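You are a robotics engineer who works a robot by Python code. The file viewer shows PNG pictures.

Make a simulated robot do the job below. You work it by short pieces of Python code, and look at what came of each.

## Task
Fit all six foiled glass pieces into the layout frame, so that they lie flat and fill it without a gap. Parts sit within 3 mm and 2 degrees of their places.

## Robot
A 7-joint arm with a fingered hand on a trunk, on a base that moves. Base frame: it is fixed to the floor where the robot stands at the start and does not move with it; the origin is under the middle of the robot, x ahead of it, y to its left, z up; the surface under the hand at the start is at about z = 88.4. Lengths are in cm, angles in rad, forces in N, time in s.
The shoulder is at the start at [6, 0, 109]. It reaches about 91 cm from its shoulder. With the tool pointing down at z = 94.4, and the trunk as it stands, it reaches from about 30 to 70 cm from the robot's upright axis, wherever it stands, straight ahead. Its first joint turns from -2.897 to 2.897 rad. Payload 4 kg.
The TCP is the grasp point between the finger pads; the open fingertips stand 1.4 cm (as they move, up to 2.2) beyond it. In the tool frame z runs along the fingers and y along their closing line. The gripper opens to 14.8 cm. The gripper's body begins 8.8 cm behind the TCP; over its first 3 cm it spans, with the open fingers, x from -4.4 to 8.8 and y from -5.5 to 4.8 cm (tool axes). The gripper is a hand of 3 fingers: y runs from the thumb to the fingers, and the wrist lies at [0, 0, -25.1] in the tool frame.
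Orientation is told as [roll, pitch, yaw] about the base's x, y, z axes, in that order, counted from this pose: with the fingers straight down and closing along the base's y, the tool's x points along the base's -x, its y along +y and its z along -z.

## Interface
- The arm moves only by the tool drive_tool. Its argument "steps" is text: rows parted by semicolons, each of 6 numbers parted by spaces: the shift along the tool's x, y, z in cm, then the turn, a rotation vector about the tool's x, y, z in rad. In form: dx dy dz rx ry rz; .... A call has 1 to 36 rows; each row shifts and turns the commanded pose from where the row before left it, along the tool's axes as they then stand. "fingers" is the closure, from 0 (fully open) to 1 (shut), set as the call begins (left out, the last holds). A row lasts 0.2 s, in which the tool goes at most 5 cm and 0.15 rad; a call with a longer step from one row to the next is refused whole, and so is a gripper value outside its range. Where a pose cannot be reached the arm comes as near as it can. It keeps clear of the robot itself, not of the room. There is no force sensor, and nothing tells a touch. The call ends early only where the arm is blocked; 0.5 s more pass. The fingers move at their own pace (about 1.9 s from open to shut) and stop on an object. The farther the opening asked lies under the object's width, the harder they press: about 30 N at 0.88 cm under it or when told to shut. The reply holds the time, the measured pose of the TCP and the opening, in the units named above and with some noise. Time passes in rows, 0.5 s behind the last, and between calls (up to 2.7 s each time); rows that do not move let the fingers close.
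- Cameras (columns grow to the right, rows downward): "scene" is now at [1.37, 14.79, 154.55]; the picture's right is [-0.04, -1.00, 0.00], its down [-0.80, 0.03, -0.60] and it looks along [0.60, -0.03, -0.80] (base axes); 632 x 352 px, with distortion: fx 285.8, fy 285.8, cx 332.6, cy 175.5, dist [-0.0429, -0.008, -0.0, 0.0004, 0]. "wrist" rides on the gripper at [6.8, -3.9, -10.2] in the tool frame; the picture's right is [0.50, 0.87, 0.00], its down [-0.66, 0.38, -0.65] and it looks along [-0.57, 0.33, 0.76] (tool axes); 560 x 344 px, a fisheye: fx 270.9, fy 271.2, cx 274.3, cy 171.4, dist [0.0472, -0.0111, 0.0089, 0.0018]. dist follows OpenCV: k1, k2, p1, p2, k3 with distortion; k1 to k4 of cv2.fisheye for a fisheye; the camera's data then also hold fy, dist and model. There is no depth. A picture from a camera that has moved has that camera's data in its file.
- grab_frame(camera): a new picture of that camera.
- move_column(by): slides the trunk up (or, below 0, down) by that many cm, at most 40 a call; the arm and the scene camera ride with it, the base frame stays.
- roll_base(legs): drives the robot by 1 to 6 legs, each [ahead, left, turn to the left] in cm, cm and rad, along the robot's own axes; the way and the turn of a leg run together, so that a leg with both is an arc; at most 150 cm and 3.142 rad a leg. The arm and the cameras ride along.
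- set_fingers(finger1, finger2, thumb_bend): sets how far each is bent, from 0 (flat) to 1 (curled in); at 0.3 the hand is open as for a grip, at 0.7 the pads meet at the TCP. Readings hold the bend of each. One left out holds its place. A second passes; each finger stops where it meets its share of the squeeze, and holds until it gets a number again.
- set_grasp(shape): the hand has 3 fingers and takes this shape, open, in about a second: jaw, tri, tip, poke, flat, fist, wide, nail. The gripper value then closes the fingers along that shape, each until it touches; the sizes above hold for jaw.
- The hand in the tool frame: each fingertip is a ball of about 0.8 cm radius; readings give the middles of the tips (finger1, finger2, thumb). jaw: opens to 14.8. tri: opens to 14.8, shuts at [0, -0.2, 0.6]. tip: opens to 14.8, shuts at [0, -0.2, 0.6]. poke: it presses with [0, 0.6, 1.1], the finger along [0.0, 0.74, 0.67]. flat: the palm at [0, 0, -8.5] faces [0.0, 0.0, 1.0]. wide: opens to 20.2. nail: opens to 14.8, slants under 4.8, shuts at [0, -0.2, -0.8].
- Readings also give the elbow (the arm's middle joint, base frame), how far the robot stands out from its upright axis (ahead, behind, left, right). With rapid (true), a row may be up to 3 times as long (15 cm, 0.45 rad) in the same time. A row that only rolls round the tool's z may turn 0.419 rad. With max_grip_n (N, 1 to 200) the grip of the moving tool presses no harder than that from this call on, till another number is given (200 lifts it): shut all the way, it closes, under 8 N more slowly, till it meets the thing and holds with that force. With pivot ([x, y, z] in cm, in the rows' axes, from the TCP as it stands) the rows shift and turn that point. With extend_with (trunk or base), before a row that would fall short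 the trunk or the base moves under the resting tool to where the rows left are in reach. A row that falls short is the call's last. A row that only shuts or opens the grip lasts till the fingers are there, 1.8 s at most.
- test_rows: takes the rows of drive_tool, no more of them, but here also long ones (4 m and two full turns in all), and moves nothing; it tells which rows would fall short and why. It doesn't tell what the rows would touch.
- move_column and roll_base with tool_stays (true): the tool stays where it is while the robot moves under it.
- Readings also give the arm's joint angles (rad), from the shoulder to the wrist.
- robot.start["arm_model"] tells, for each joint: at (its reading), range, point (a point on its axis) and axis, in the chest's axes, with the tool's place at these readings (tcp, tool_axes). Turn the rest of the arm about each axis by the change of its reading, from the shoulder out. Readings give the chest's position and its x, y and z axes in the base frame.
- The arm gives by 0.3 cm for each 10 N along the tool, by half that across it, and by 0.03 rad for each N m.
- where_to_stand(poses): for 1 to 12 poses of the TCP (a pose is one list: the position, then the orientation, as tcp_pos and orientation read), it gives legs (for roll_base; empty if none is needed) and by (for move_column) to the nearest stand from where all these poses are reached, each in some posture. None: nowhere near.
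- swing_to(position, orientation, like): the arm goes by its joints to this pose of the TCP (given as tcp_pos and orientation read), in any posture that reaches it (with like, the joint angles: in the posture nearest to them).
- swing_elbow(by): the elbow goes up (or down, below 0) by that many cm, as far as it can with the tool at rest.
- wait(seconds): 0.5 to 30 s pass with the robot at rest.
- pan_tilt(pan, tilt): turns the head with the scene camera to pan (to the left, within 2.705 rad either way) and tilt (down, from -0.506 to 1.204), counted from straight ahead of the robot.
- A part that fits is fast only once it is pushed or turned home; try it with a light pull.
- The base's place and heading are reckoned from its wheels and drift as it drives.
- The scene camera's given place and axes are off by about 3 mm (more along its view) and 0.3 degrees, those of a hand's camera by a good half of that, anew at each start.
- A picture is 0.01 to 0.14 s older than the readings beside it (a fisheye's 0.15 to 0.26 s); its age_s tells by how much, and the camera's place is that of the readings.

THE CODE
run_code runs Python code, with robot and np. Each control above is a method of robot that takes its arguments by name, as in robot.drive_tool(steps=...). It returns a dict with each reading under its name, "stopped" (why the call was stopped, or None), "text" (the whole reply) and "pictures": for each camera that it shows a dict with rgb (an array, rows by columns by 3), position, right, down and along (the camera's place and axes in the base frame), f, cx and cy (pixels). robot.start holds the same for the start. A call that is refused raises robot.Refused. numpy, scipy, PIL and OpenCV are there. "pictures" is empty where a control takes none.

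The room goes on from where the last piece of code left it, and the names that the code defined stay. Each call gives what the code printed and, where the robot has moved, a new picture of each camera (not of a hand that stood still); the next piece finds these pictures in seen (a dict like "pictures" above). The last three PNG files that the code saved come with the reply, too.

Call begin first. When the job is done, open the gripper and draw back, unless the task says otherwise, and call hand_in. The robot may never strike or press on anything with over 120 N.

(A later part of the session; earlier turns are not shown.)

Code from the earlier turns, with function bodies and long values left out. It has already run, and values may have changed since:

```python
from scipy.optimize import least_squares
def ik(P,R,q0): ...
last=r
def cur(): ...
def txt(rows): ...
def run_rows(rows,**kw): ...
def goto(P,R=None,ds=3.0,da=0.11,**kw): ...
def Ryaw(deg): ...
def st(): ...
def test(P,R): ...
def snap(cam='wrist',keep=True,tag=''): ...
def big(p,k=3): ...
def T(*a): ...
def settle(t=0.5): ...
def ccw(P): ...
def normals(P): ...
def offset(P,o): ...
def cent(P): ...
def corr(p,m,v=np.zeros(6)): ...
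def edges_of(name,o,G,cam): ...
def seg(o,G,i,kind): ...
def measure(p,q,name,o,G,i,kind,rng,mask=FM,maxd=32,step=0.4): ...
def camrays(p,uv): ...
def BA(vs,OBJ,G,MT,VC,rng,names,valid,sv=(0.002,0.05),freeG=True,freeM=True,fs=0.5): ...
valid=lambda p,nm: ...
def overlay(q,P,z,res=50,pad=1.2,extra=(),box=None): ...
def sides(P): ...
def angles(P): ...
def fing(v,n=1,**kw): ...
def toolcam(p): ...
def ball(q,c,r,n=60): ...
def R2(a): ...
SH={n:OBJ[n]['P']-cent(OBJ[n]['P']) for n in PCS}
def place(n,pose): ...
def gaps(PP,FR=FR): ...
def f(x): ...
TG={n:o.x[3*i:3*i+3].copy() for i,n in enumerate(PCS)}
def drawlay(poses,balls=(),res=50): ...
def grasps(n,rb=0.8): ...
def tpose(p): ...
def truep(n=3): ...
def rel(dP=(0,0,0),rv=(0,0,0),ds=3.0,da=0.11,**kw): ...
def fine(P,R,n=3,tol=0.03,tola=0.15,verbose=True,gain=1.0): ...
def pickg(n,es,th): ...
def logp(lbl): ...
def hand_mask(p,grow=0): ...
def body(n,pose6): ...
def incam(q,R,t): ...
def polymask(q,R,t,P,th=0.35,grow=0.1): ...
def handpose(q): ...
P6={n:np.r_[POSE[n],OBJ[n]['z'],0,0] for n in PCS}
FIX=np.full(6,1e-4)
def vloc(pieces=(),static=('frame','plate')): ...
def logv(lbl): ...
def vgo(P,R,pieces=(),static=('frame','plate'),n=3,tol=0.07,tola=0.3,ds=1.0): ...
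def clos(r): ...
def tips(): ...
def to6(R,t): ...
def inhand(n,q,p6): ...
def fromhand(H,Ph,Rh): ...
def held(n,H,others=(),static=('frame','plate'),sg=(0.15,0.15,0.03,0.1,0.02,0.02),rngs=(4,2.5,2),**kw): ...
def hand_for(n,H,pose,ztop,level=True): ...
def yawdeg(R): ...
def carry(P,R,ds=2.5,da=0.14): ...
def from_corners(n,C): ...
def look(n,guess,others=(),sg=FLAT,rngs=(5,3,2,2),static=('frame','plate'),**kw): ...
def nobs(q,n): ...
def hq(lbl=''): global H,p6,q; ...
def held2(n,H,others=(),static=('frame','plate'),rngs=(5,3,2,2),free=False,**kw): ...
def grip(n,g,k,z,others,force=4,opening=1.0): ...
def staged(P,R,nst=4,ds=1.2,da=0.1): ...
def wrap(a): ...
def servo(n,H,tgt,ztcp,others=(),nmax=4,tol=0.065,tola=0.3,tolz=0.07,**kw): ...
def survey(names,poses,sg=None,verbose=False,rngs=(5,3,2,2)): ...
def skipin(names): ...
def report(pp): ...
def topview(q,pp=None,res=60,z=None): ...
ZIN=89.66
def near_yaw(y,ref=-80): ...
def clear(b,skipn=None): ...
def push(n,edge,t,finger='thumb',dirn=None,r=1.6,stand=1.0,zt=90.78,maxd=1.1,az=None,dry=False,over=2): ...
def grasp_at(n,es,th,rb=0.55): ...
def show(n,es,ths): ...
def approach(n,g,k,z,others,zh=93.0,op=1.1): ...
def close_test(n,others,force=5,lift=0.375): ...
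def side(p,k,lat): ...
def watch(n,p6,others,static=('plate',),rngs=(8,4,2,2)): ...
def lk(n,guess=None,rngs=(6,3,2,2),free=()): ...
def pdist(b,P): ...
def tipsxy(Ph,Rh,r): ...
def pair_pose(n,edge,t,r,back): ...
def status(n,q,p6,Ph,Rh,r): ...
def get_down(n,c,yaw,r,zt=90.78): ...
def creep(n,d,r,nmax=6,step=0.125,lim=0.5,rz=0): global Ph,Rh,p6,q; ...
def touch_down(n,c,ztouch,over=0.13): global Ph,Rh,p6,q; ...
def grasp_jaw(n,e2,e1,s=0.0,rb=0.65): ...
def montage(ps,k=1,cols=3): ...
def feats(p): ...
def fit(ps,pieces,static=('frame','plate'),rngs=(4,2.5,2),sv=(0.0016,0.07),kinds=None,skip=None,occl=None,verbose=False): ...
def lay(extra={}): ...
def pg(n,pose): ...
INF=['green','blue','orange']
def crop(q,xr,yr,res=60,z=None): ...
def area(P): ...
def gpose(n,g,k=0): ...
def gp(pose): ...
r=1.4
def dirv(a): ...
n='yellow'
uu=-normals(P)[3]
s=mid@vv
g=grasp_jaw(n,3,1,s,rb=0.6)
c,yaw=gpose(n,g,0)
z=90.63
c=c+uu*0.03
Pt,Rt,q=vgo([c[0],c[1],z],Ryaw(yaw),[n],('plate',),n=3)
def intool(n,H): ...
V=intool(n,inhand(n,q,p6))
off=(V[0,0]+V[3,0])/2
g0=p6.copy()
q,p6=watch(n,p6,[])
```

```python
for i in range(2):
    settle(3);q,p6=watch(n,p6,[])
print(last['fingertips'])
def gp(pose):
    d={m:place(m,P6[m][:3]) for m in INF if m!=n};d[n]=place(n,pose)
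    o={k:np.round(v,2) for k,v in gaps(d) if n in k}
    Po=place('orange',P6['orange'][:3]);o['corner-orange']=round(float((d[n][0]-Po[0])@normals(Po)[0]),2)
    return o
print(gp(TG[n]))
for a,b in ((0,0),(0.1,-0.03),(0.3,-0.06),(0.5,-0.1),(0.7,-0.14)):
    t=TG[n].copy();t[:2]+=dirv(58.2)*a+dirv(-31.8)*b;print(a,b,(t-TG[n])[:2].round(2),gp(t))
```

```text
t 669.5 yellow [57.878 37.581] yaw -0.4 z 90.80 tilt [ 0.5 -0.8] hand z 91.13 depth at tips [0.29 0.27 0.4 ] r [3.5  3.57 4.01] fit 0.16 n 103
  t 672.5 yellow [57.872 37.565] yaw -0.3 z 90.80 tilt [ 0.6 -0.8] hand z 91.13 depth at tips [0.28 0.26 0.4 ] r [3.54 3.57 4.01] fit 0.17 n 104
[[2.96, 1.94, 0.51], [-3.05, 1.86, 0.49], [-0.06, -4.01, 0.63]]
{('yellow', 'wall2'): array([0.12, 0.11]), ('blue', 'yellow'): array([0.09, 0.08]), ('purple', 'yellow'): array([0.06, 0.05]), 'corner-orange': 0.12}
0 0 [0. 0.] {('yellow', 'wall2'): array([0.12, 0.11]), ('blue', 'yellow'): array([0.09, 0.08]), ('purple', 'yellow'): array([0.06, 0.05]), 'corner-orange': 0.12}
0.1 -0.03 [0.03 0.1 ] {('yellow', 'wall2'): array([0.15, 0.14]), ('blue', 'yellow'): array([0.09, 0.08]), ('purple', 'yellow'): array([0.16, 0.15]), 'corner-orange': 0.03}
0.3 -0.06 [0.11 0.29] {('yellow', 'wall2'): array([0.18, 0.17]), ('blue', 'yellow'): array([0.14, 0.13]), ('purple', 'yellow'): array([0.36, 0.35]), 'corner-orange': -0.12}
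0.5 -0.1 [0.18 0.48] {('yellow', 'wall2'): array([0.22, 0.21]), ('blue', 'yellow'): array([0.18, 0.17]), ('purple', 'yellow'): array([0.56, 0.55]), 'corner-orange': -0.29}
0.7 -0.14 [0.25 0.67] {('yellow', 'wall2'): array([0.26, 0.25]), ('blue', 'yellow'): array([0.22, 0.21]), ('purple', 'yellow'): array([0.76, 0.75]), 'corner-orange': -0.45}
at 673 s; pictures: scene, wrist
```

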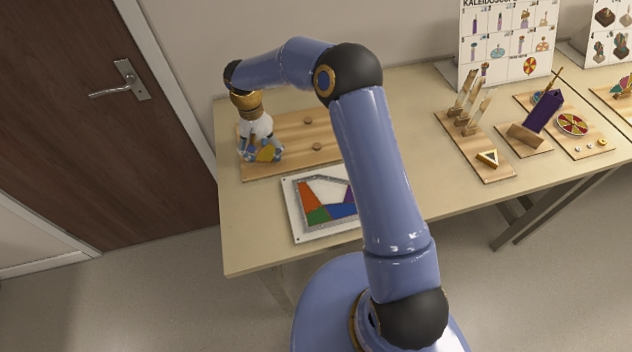

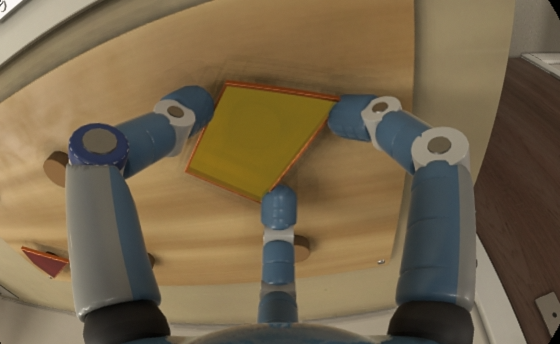

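```python
pa=p6.copy();pa[3]=handpose(q)[0][2]-0.33;pa[4:]=np.radians([0.4,-0.4]);H=inhand(n,q,pa)
q,p6,H=held2(n,H,[],('plate',))
tgt=TG[n].copy();tgt[:2]+=dirv(58.2)*0.45+dirv(-31.8)*(-0.11);tgt[2]-=np.radians(0.7)
rel((0,0,91.9-cur()[0][2]),ds=0.4);settle()
Pg,Rg=hand_for(n,H,tgt,91.6,level=False);print(Pg,yawdeg(Rg))
ok=staged(Pg,Rg,nst=5);print(ok);settle()
q,p6,H1=held2(n,H,INF,skip=skipin(INF));big(q).save('a.png')
```

```text
t 672.5 yellow [57.874 37.564] yaw -0.35 z 90.80 | hand [58.288 38.631 91.13 ] [ -0.29   0.04 -43.7 ] | moved in hand [-0.002  0.002] 0.03 fit 0.15/0.15 n 105 w 6.14
[40.134 24.432 91.935] -32.14540838511473
   stage 1 [54.62, 35.71, 92.07] w 6.14
   stage 2 [51.01, 32.84, 91.84] w 6.14
   stage 3 [47.25, 30.12, 91.95] w 6.14
   stage 4 [43.92, 27.16, 92.06] w 6.15
   stage 5 [40.08, 24.36, 91.82] w 6.15
True
  t 680.6 yellow [39.865 23.288] yaw 10.84 z 91.50 | hand [40.081 24.409 91.837] [  0.18  -0.18 -32.49] | moved in hand [ 0.02  -0.007] 0.03 fit 0.10/0.24 n 102 w 6.15
at 681 s; pictures: scene, wrist, a.png
```

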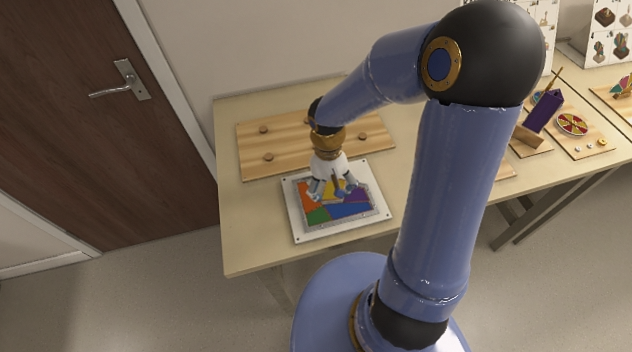

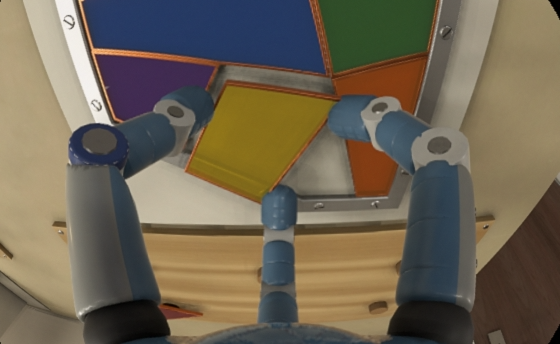

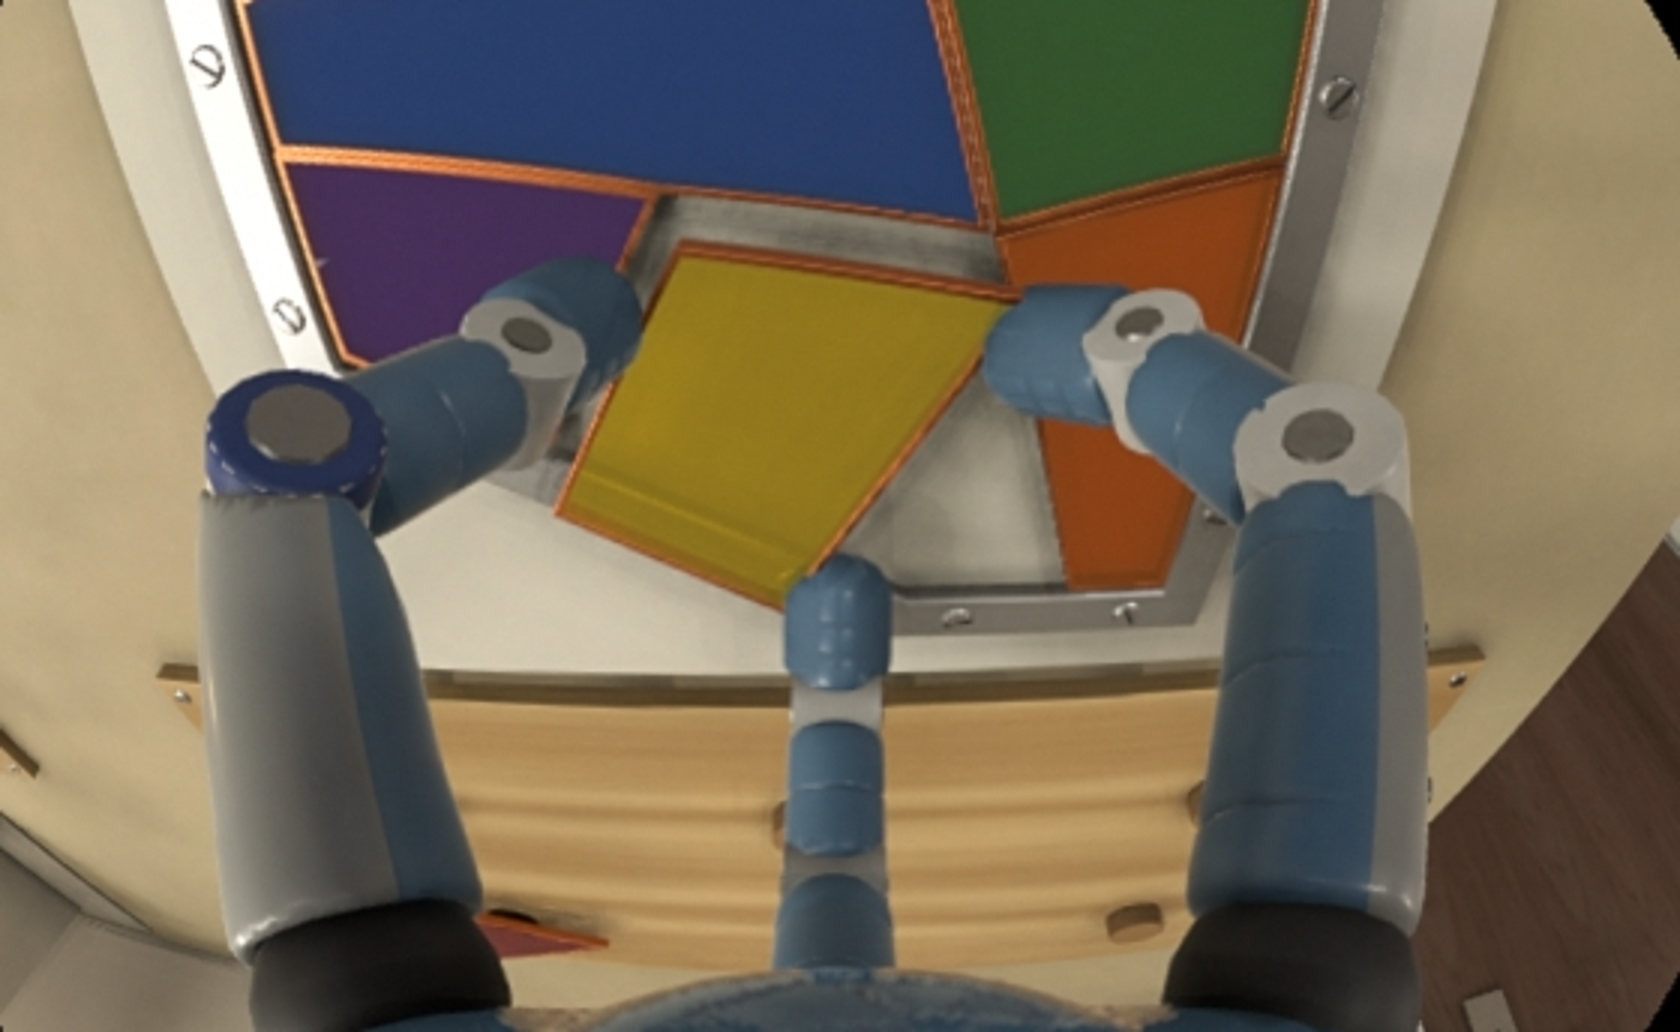

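```python
q,p6,H1=servo(n,H,tgt,91.5,INF,nmax=1,skip=skipin(INF))
q,p6,H1=servo(n,H,tgt,91.21,INF,nmax=3,skip=skipin(INF));print(gp(p6[:3]));tips()
big(q).save('a.png')
```

```text
t 681.1 yellow [39.87  23.291] yaw 10.84 z 91.50 | hand [40.086 24.413 91.84 ] [  0.18  -0.18 -32.49] | moved in hand [ 0.019 -0.008] 0.02 fit 0.10/0.23 n 102 w 6.15
     err [0.073 0.014] 0.37 deg, z -0.34
  t 682.2 yellow [39.891 23.276] yaw 11.37 z 91.20 | hand [40.095 24.4   91.533] [  0.17  -0.07 -31.97] | moved in hand [ 0.016 -0.007] 0.01 fit 0.10/0.24 n 103 w 6.15
     err [0.052 0.03 ] -0.16 deg, z -0.03
  t 682.7 yellow [39.893 23.276] yaw 11.36 z 91.20 | hand [40.097 24.4   91.534] [  0.17  -0.07 -31.97] | moved in hand [ 0.017 -0.008] 0.03 fit 0.10/0.25 n 103 w 6.15
     err [0.051 0.03 ] -0.15 deg, z -0.32
  t 684.0 yellow [39.998 23.271] yaw 11.42 z 90.87 | hand [40.198 24.396 91.204] [  0.2    0.   -31.98] | moved in hand [ 0.013 -0.006] -0.05 fit 0.13/0.29 n 103 w 6.15
     err [-0.055  0.034] -0.21 deg, z 0.01
{('yellow', 'wall2'): array([0.19, 0.14]), ('blue', 'yellow'): array([0.24, 0.19]), ('purple', 'yellow'): array([0.53, 0.47]), 'corner-orange': -0.22}
w 6.15 bend [0.56, 0.56, 0.52] r [3.539 3.484 4.01 ] z [0.51 0.54 0.63]
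at 684 s; pictures: scene, wrist, a.png
```

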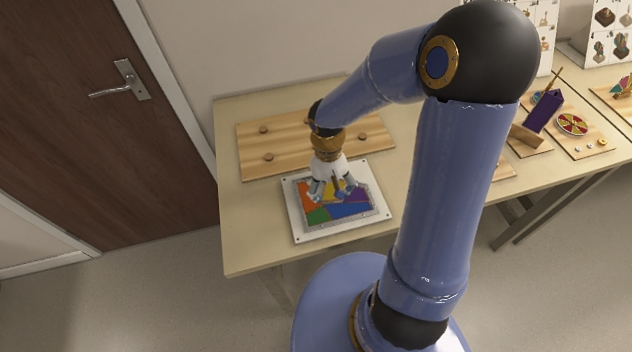

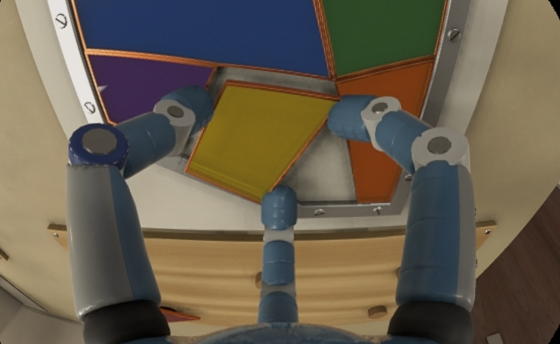

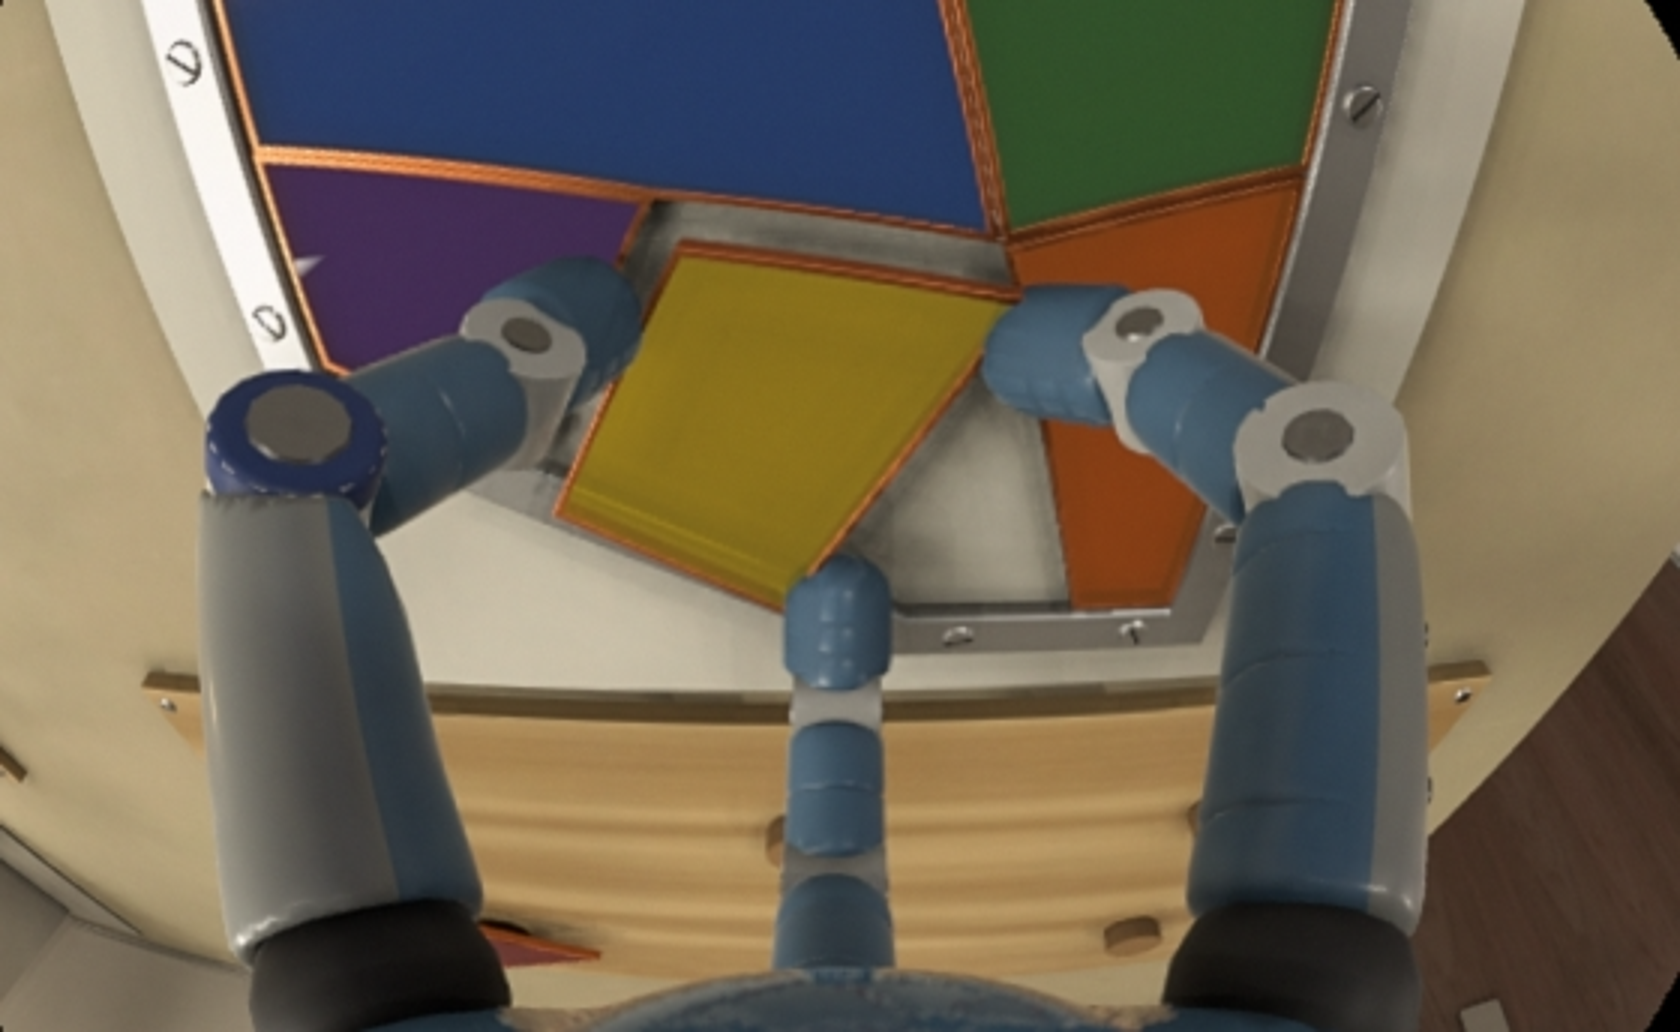

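```python
rel((-0.08,0.04,0),ds=0.25);settle();q,p6,H1=held2(n,H,INF,skip=skipin(INF));print(gp(p6[:3]))
```

```text
t 684.9 yellow [39.902 23.306] yaw 11.34 z 90.85 | hand [40.105 24.429 91.183] [  0.19  -0.11 -32.02] | moved in hand [ 0.015 -0.005] -0.01 fit 0.11/0.25 n 103 w 6.15
{('yellow', 'wall2'): array([0.29, 0.24]), ('blue', 'yellow'): array([0.15, 0.09]), ('purple', 'yellow'): array([0.51, 0.44]), 'corner-orange': -0.28}
at 685 s; pictures: scene, wrist
```

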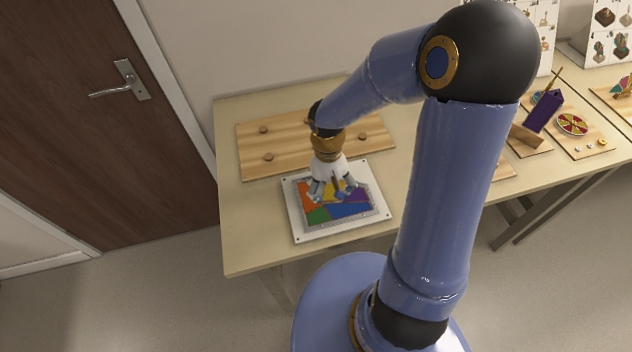

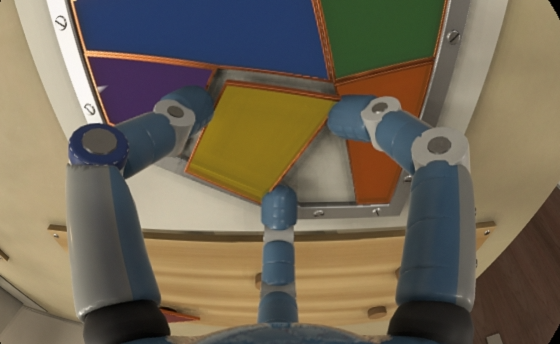

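```python
prel=p6.copy()
fing(clos(4.8),2);settle();tips()
rel((0,0,1.5),ds=0.5);settle()
P6[n]=np.r_[prel[:3],ZIN+0.1,0,0]
p=snap(keep=False);dd={n:(P6[n],np.array([0.4,0.4,0.08,0.15,0.04,0.04]))};dd.update({m:(P6[m],FIX) for m in INF})
qs,pp,m=fit([p],dd,skip=skipin(INF),rngs=(6,3,2,2));q=qs[0];p6=pp[n];print(p6,np.degrees(p6[2]),np.degrees(p6[4:]),m,nobs(q,n));print(gp(p6[:3]))
big(q).save('a.png')
```

```text
w 8.0 bend [0.49, 0.48, 0.48] r [4.725 4.912 4.8  ] z [0.61 0.57 0.55]
[39.863 23.365  0.246 89.865  0.032  0.046] 14.093668510538844 [1.818 2.63 ] 0.10812113616468627 {(0, 'in'): 16, (0, 'bot'): 7, (1, 'in'): 18, (1, 'top'): 16, (2, 'in'): 15, (2, 'top'): 12, (3, 'in'): 26, (3, 'top'): 27}
{('yellow', 'wall2'): array([0.23, 0.41]), ('blue', 'yellow'): array([-0.08,  0.11]), ('purple', 'yellow'): array([0.43, 0.63]), 'corner-orange': -0.29}
at 688 s; pictures: scene, wrist, a.png
```

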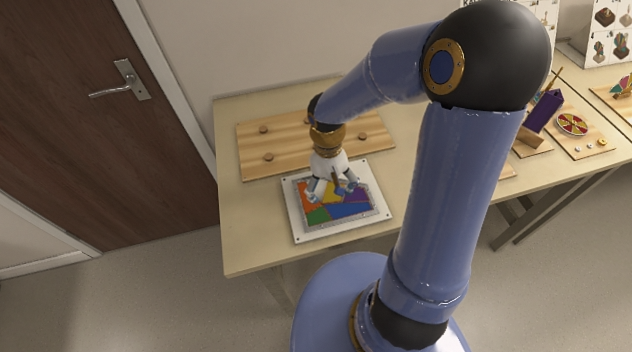

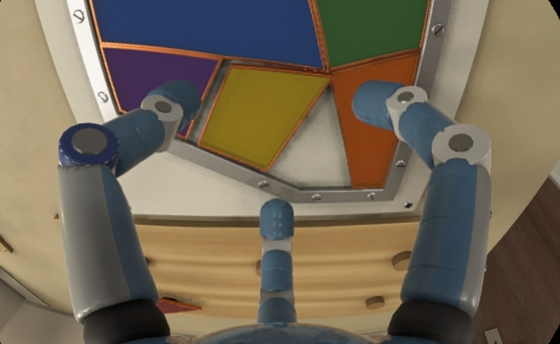

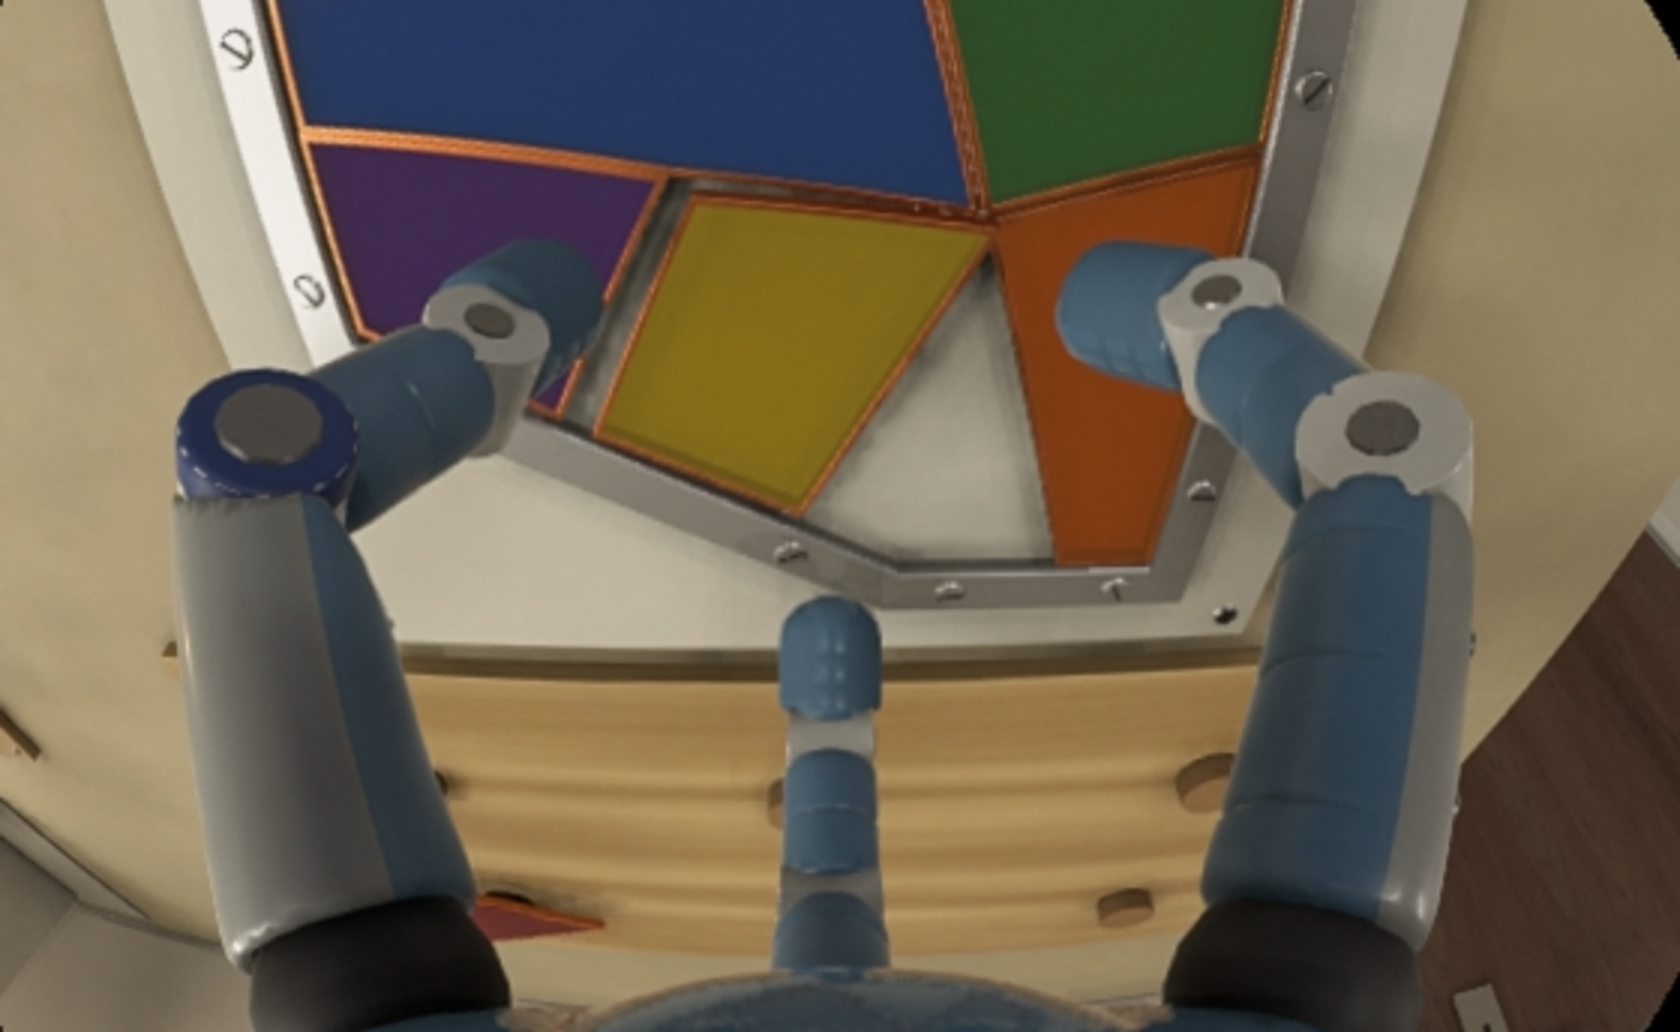

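```python
P6[n]=p6.copy()
TL=np.array([0.3,0.3,0.06,0.06,0.012,0.012])
def lk2(n,guess,sg=TL,rngs=(6,3,2,2)):
    settle();p=snap(keep=False);dd={n:(guess,sg)};dd.update({m:(P6[m],FIX) for m in INF if m!=n})
    qs,pp,m=fit([p],dd,skip=skipin(INF),rngs=rngs,occl=[n]);Ph,Rh=handpose(qs[0]);qs[0]['pp']=pp;p6=pp[n]
    R,t=body(n,p6);zc=(np.c_[SH[n],np.zeros(len(SH[n]))]@R.T+t)[:,2]
    print('  hand',Ph,'| off',(p6[:2]-TG[n][:2]).round(2),'%.2f deg'%np.degrees(wrap(p6[2]-TG[n][2])),'corner z',(zc-ZIN).round(2),'fit %.2f n %d'%(m,sum(nobs(qs[0],n).values())))
    print('     tips',np.round([pdist(b,place(n,p6[:3])) for b in tipsxy(Ph,Rh,r)],2),' '.join('%s %s'%(k if isinstance(k,str) else [x for x in k if x!=n][0],v) for k,v in gp(p6[:3]).items()))
    return qs[0],p6,Ph,Rh
r=1.4;yaw=-233
Pn=place(n,p6[:3]);e=(Pn[1]-Pn[0])/np.linalg.norm(Pn[1]-Pn[0]);nn=normals(Pn)[0]
tip=Pn[0]+e*1.1+nn*1.0;c=tip-r*dirv(yaw-90);print(c,tip)
rel((0,0,1),ds=0.8);fing(clos(r),2);carry([c[0],c[1],92.6],Ryaw(yaw))
q,p6,Ph,Rh=lk2(n,P6[n]);big(q).save('a.png')
```

```text
[35.026 25.683] [36.144 26.526]
  hand [35.085 25.614 92.625] | off [0.07 0.51] 2.02 deg corner z [0.48 0.35 0.02 0.04] fit 0.13 n 92
     tips [1.57 3.29 0.96] wall2 [0.24 0.4 ] blue [-0.06  0.12] purple [0.45 0.64] corner-orange -0.3
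at 698 s; pictures: scene, wrist, a.png
```

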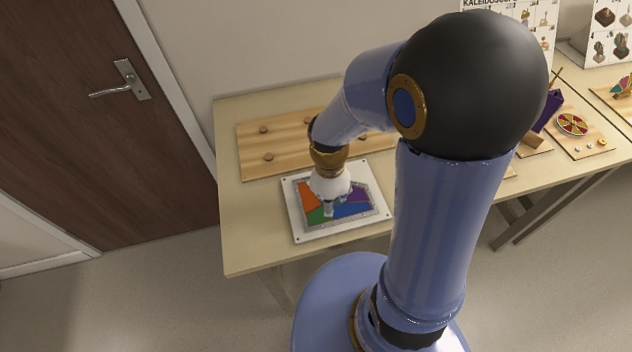

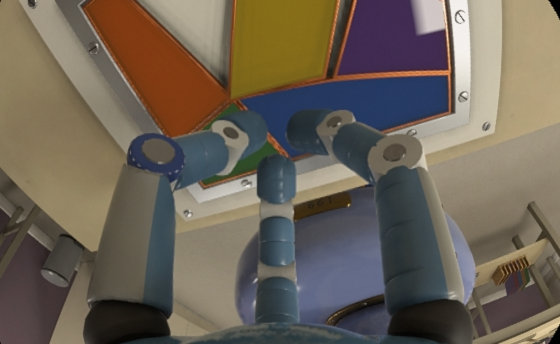

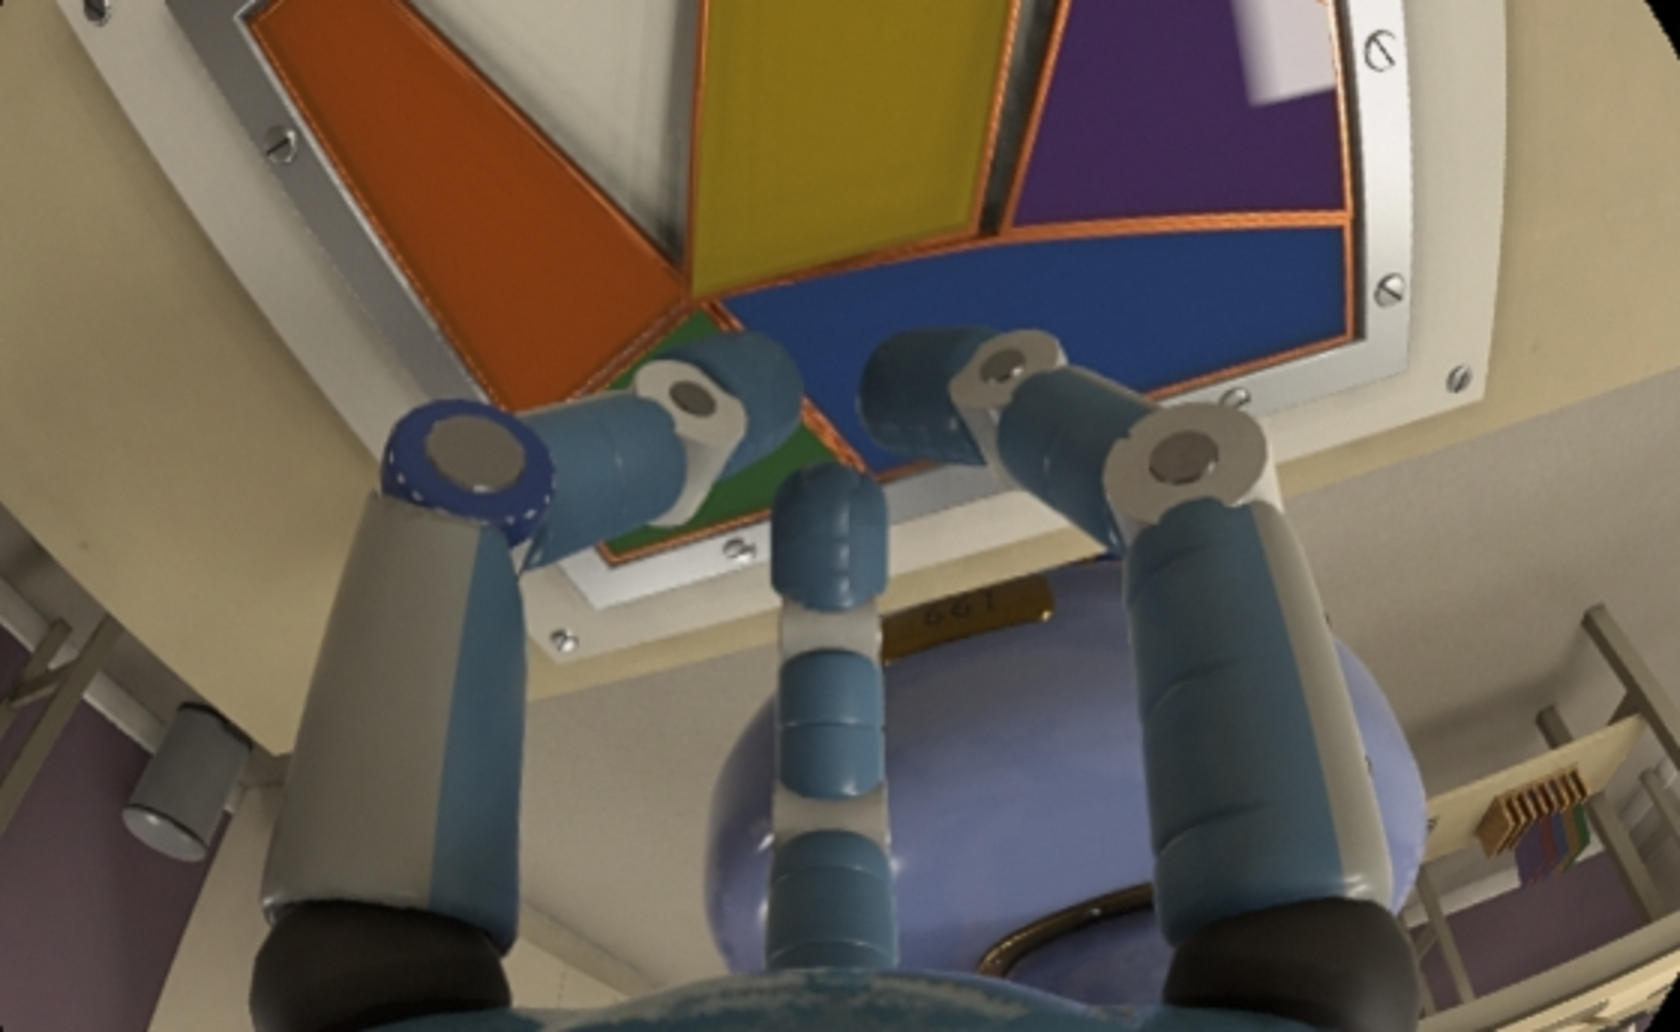

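```python
rel(np.r_[c,91.5]-Ph,ds=0.5);q,p6,Ph,Rh=lk2(n,p6)
rel(np.r_[c,91.13]-Ph,ds=0.2);q,p6,Ph,Rh=lk2(n,p6);tips()
d=-nn
for i in range(4):
    rel(np.r_[d*0.125,0],ds=0.125);q,p6,Ph,Rh=lk2(n,p6)
    if p6[2]-TG[n][2]<np.radians(0.6): break
big(q).save('a.png')
```

```text
hand [35.043 25.656 91.516] | off [0.09 0.5 ] 2.14 deg corner z [0.51 0.39 0.05 0.05] fit 0.09 n 89
     tips [1.63 3.35 1.01] wall2 [0.22 0.4 ] blue [-0.05  0.13] purple [0.45 0.65] corner-orange -0.29
  hand [35.024 25.706 91.117] | off [0.1 0.5] 2.08 deg corner z [0.52 0.41 0.07 0.06] fit 0.12 n 89
     tips [1.67 3.39 1.05] wall2 [0.21 0.38] blue [-0.03  0.15] purple [0.46 0.65] corner-orange -0.28
w 1.22 bend [0.67, 0.67, 0.67] r [1.391 1.362 1.401] z [0.62 0.64 0.64]
  hand [35.11  25.67  91.112] | off [0.1  0.49] 2.09 deg corner z [0.54 0.43 0.08 0.06] fit 0.13 n 89
     tips [1.58 3.3  0.96] wall2 [0.2  0.37] blue [-0.03  0.15] purple [0.45 0.64] corner-orange -0.27
  hand [35.22  25.657 91.121] | off [0.11 0.49] 1.96 deg corner z [0.55 0.45 0.08 0.06] fit 0.14 n 89
     tips [1.48 3.21 0.87] wall2 [0.2  0.36] blue [-0.02  0.15] purple [0.46 0.64] corner-orange -0.28
  hand [35.417 25.6   91.12 ] | off [0.12 0.49] 2.05 deg corner z [0.56 0.46 0.08 0.05] fit 0.13 n 89
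     tips [1.29 3.01 0.67] wall2 [0.19 0.35] blue [-0.01  0.17] purple [0.46 0.65] corner-orange -0.27
  hand [35.494 25.576 91.101] | off [0.18 0.48] 1.84 deg corner z [0.56 0.46 0.08 0.05] fit 0.12 n 86
     tips [1.26 2.99 0.66] wall2 [0.14 0.3 ] blue [0.06 0.22] purple [0.49 0.66] corner-orange -0.25
at 705 s; pictures: scene, wrist, a.png
```

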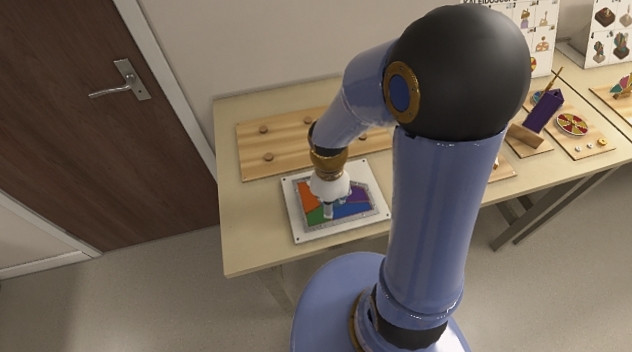

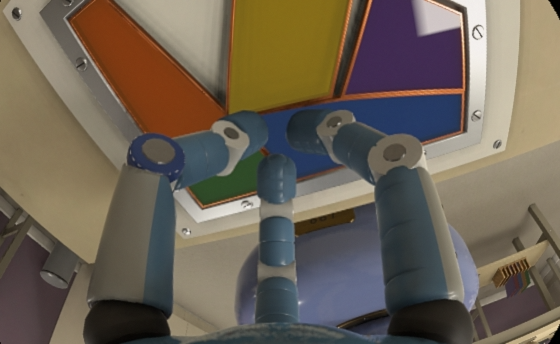

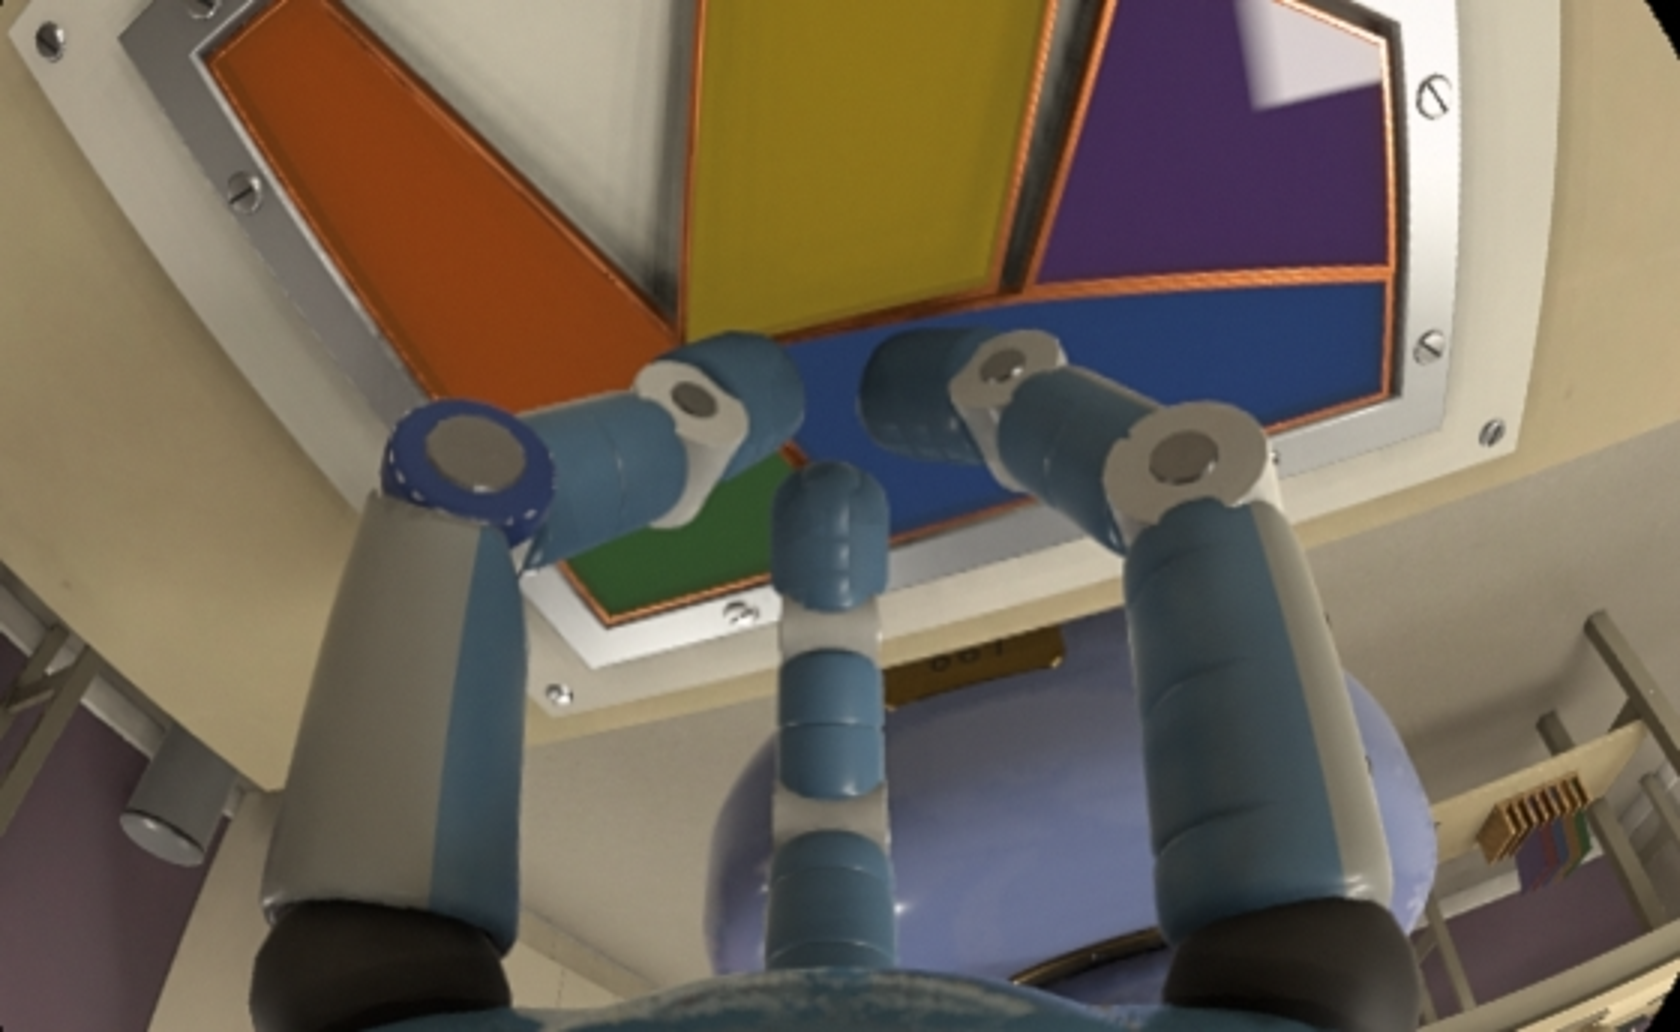

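```python
def tilted(n,pose,zc):
    """pose6 whose corners stand zc above ZIN (plane fit)"""
    def f(x):
        R,t=body(n,np.r_[pose[:3],x]);return (np.c_[SH[n],np.zeros(len(SH[n]))]@R.T+t)[:,2]-ZIN-np.array(zc)
    return np.r_[pose[:3],least_squares(f,[ZIN,0,0]).x]
ZC=(0.39,0.29,0,0);AN=np.array([0.3,0.3,0.06,0.003,0.0005,0.0005])
q,p6,Ph,Rh=lk2(n,tilted(n,p6,ZC),AN)
for i in range(3):
    rel(np.r_[d*0.11,0],ds=0.125);q,p6,Ph,Rh=lk2(n,tilted(n,p6,ZC),AN)
    if p6[2]-TG[n][2]<np.radians(0.5) or gp(p6[:3])[('yellow','wall2')].mean()<0.1: break
big(q).save('a.png')
```

```text
hand [35.494 25.572 91.09 ] | off [0.14 0.51] 1.45 deg corner z [ 0.39  0.29  0.   -0.  ] fit 0.14 n 86
     tips [1.22 2.96 0.63] wall2 [0.21 0.33] blue [0.04 0.16] purple [0.51 0.64] corner-orange -0.3
  hand [35.63  25.662 91.094] | off [0.22 0.54] 0.69 deg corner z [ 0.39  0.29  0.   -0.  ] fit 0.14 n 83
     tips [1.18 2.94 0.62] wall2 [0.19 0.24] blue [0.16 0.21] purple [0.6  0.66] corner-orange -0.32
  hand [35.711 25.631 91.083] | off [0.29 0.52] 0.27 deg corner z [ 0.39  0.29  0.   -0.  ] fit 0.12 n 83
     tips [1.17 2.95 0.63] wall2 [0.13 0.15] blue [0.26 0.28] purple [0.65 0.66] corner-orange -0.29
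at 707 s; pictures: scene, wrist, a.png
```

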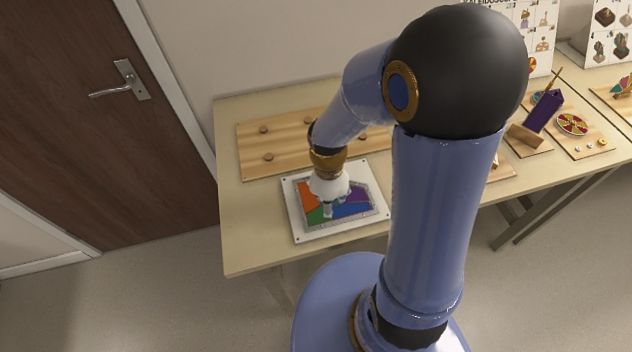

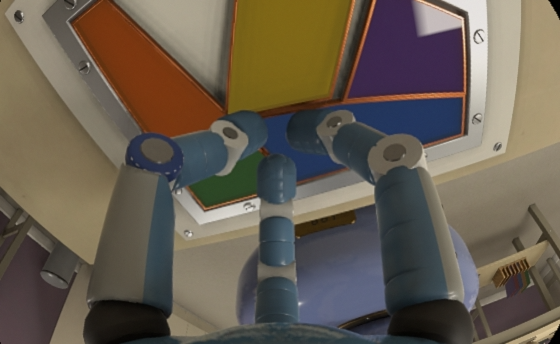

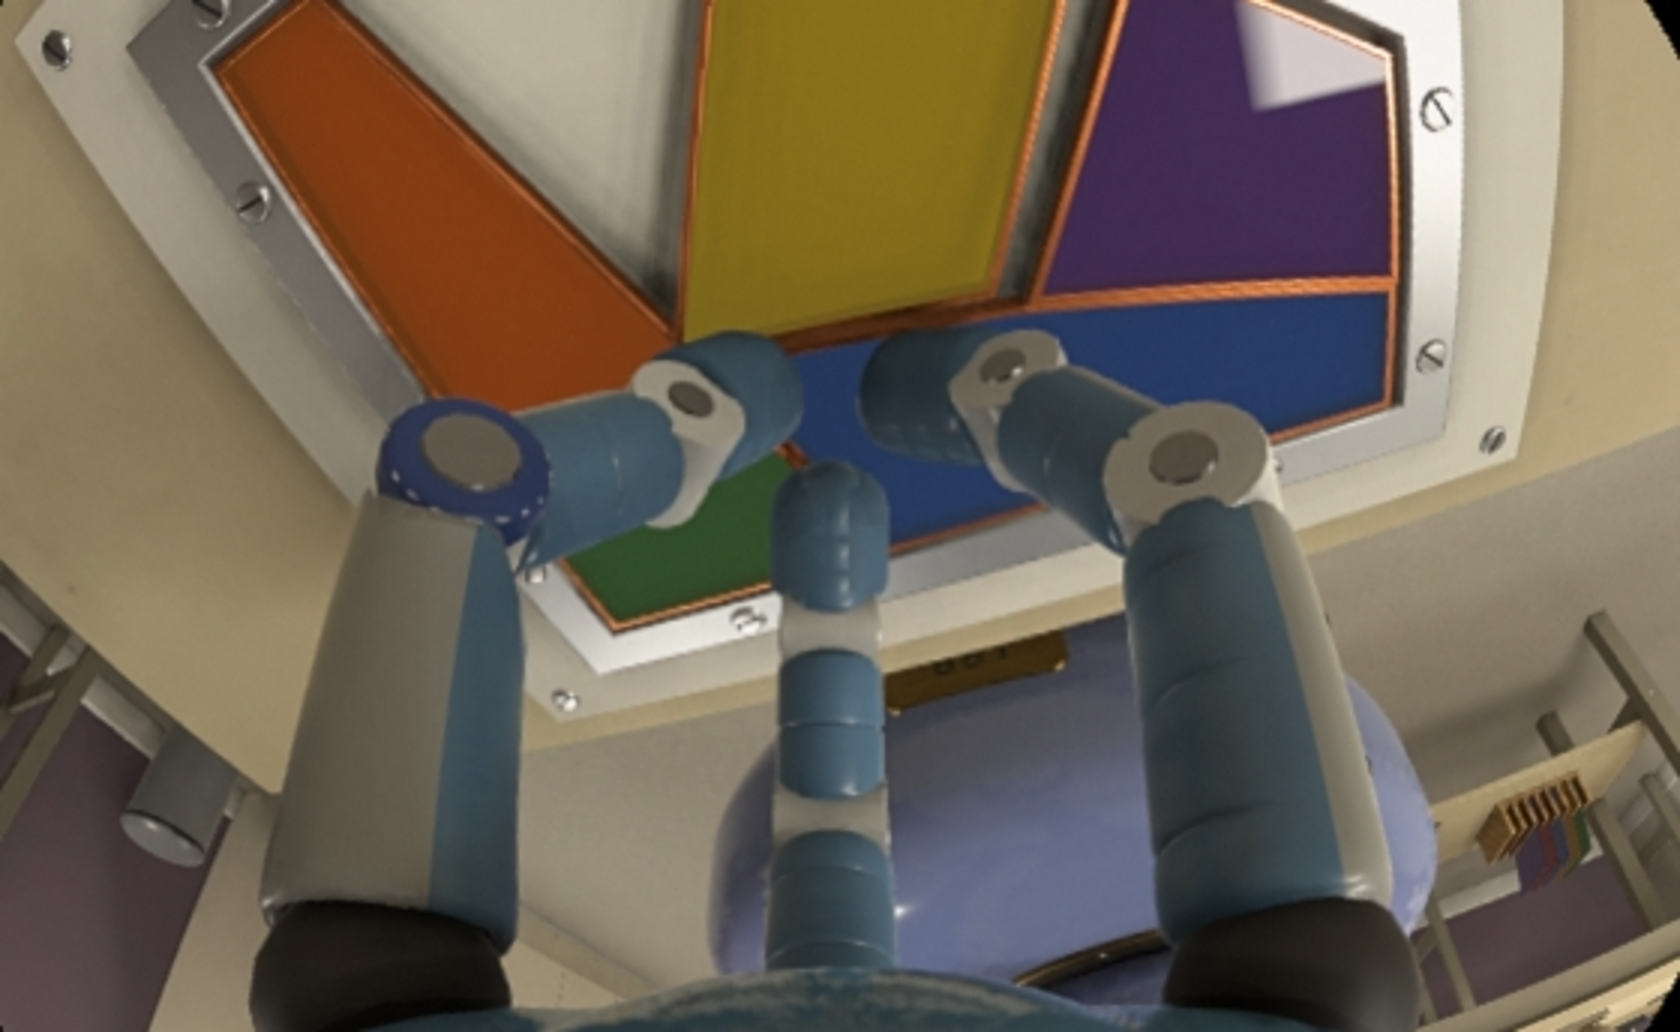

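```python
P6[n]=p6.copy()
rel(np.r_[-d*0.3,0],ds=0.2);rel((0,0,1.6),ds=0.5)
r=1.35
c,yaw,nn=pair_pose(n,3,0.42,r,'finger2');yaw-=1.2;c2=c+nn*0.42;print(c2,yaw,nn)
fing(clos(r),2);carry([c2[0],c2[1],92.3],Ryaw(yaw))
q,p6,Ph,Rh=lk2(n,tilted(n,p6,ZC),AN)
rel(np.r_[c2,91.4]-Ph,(0,0,wrap(np.radians(yaw-yawdeg(Rh)))),ds=0.5);q,p6,Ph,Rh=lk2(n,tilted(n,p6,ZC),AN)
room=[clear(b) for b in tipsxy(Ph,Rh,r)];print('room',np.round(room,2))
big(q).save('a.png')
```

```text
[42.264 26.632] 27.309122381238286 [0.522 0.853]
  hand [42.38  26.606 92.333] | off [0.34 0.52] 0.42 deg corner z [ 0.39  0.29 -0.    0.  ] fit 0.19 n 127
     tips [0.96 2.96 0.91] wall2 [0.08 0.12] blue [0.3  0.33] purple [0.66 0.69] corner-orange -0.27
  hand [42.224 26.671 91.401] | off [0.34 0.52] 0.65 deg corner z [ 0.39  0.29 -0.    0.  ] fit 0.24 n 134
     tips [0.94 2.93 0.88] wall2 [0.08 0.13] blue [0.28 0.33] purple [0.65 0.71] corner-orange -0.27
room [1.41 0.95 2.27]
at 719 s; pictures: scene, wrist, a.png
```

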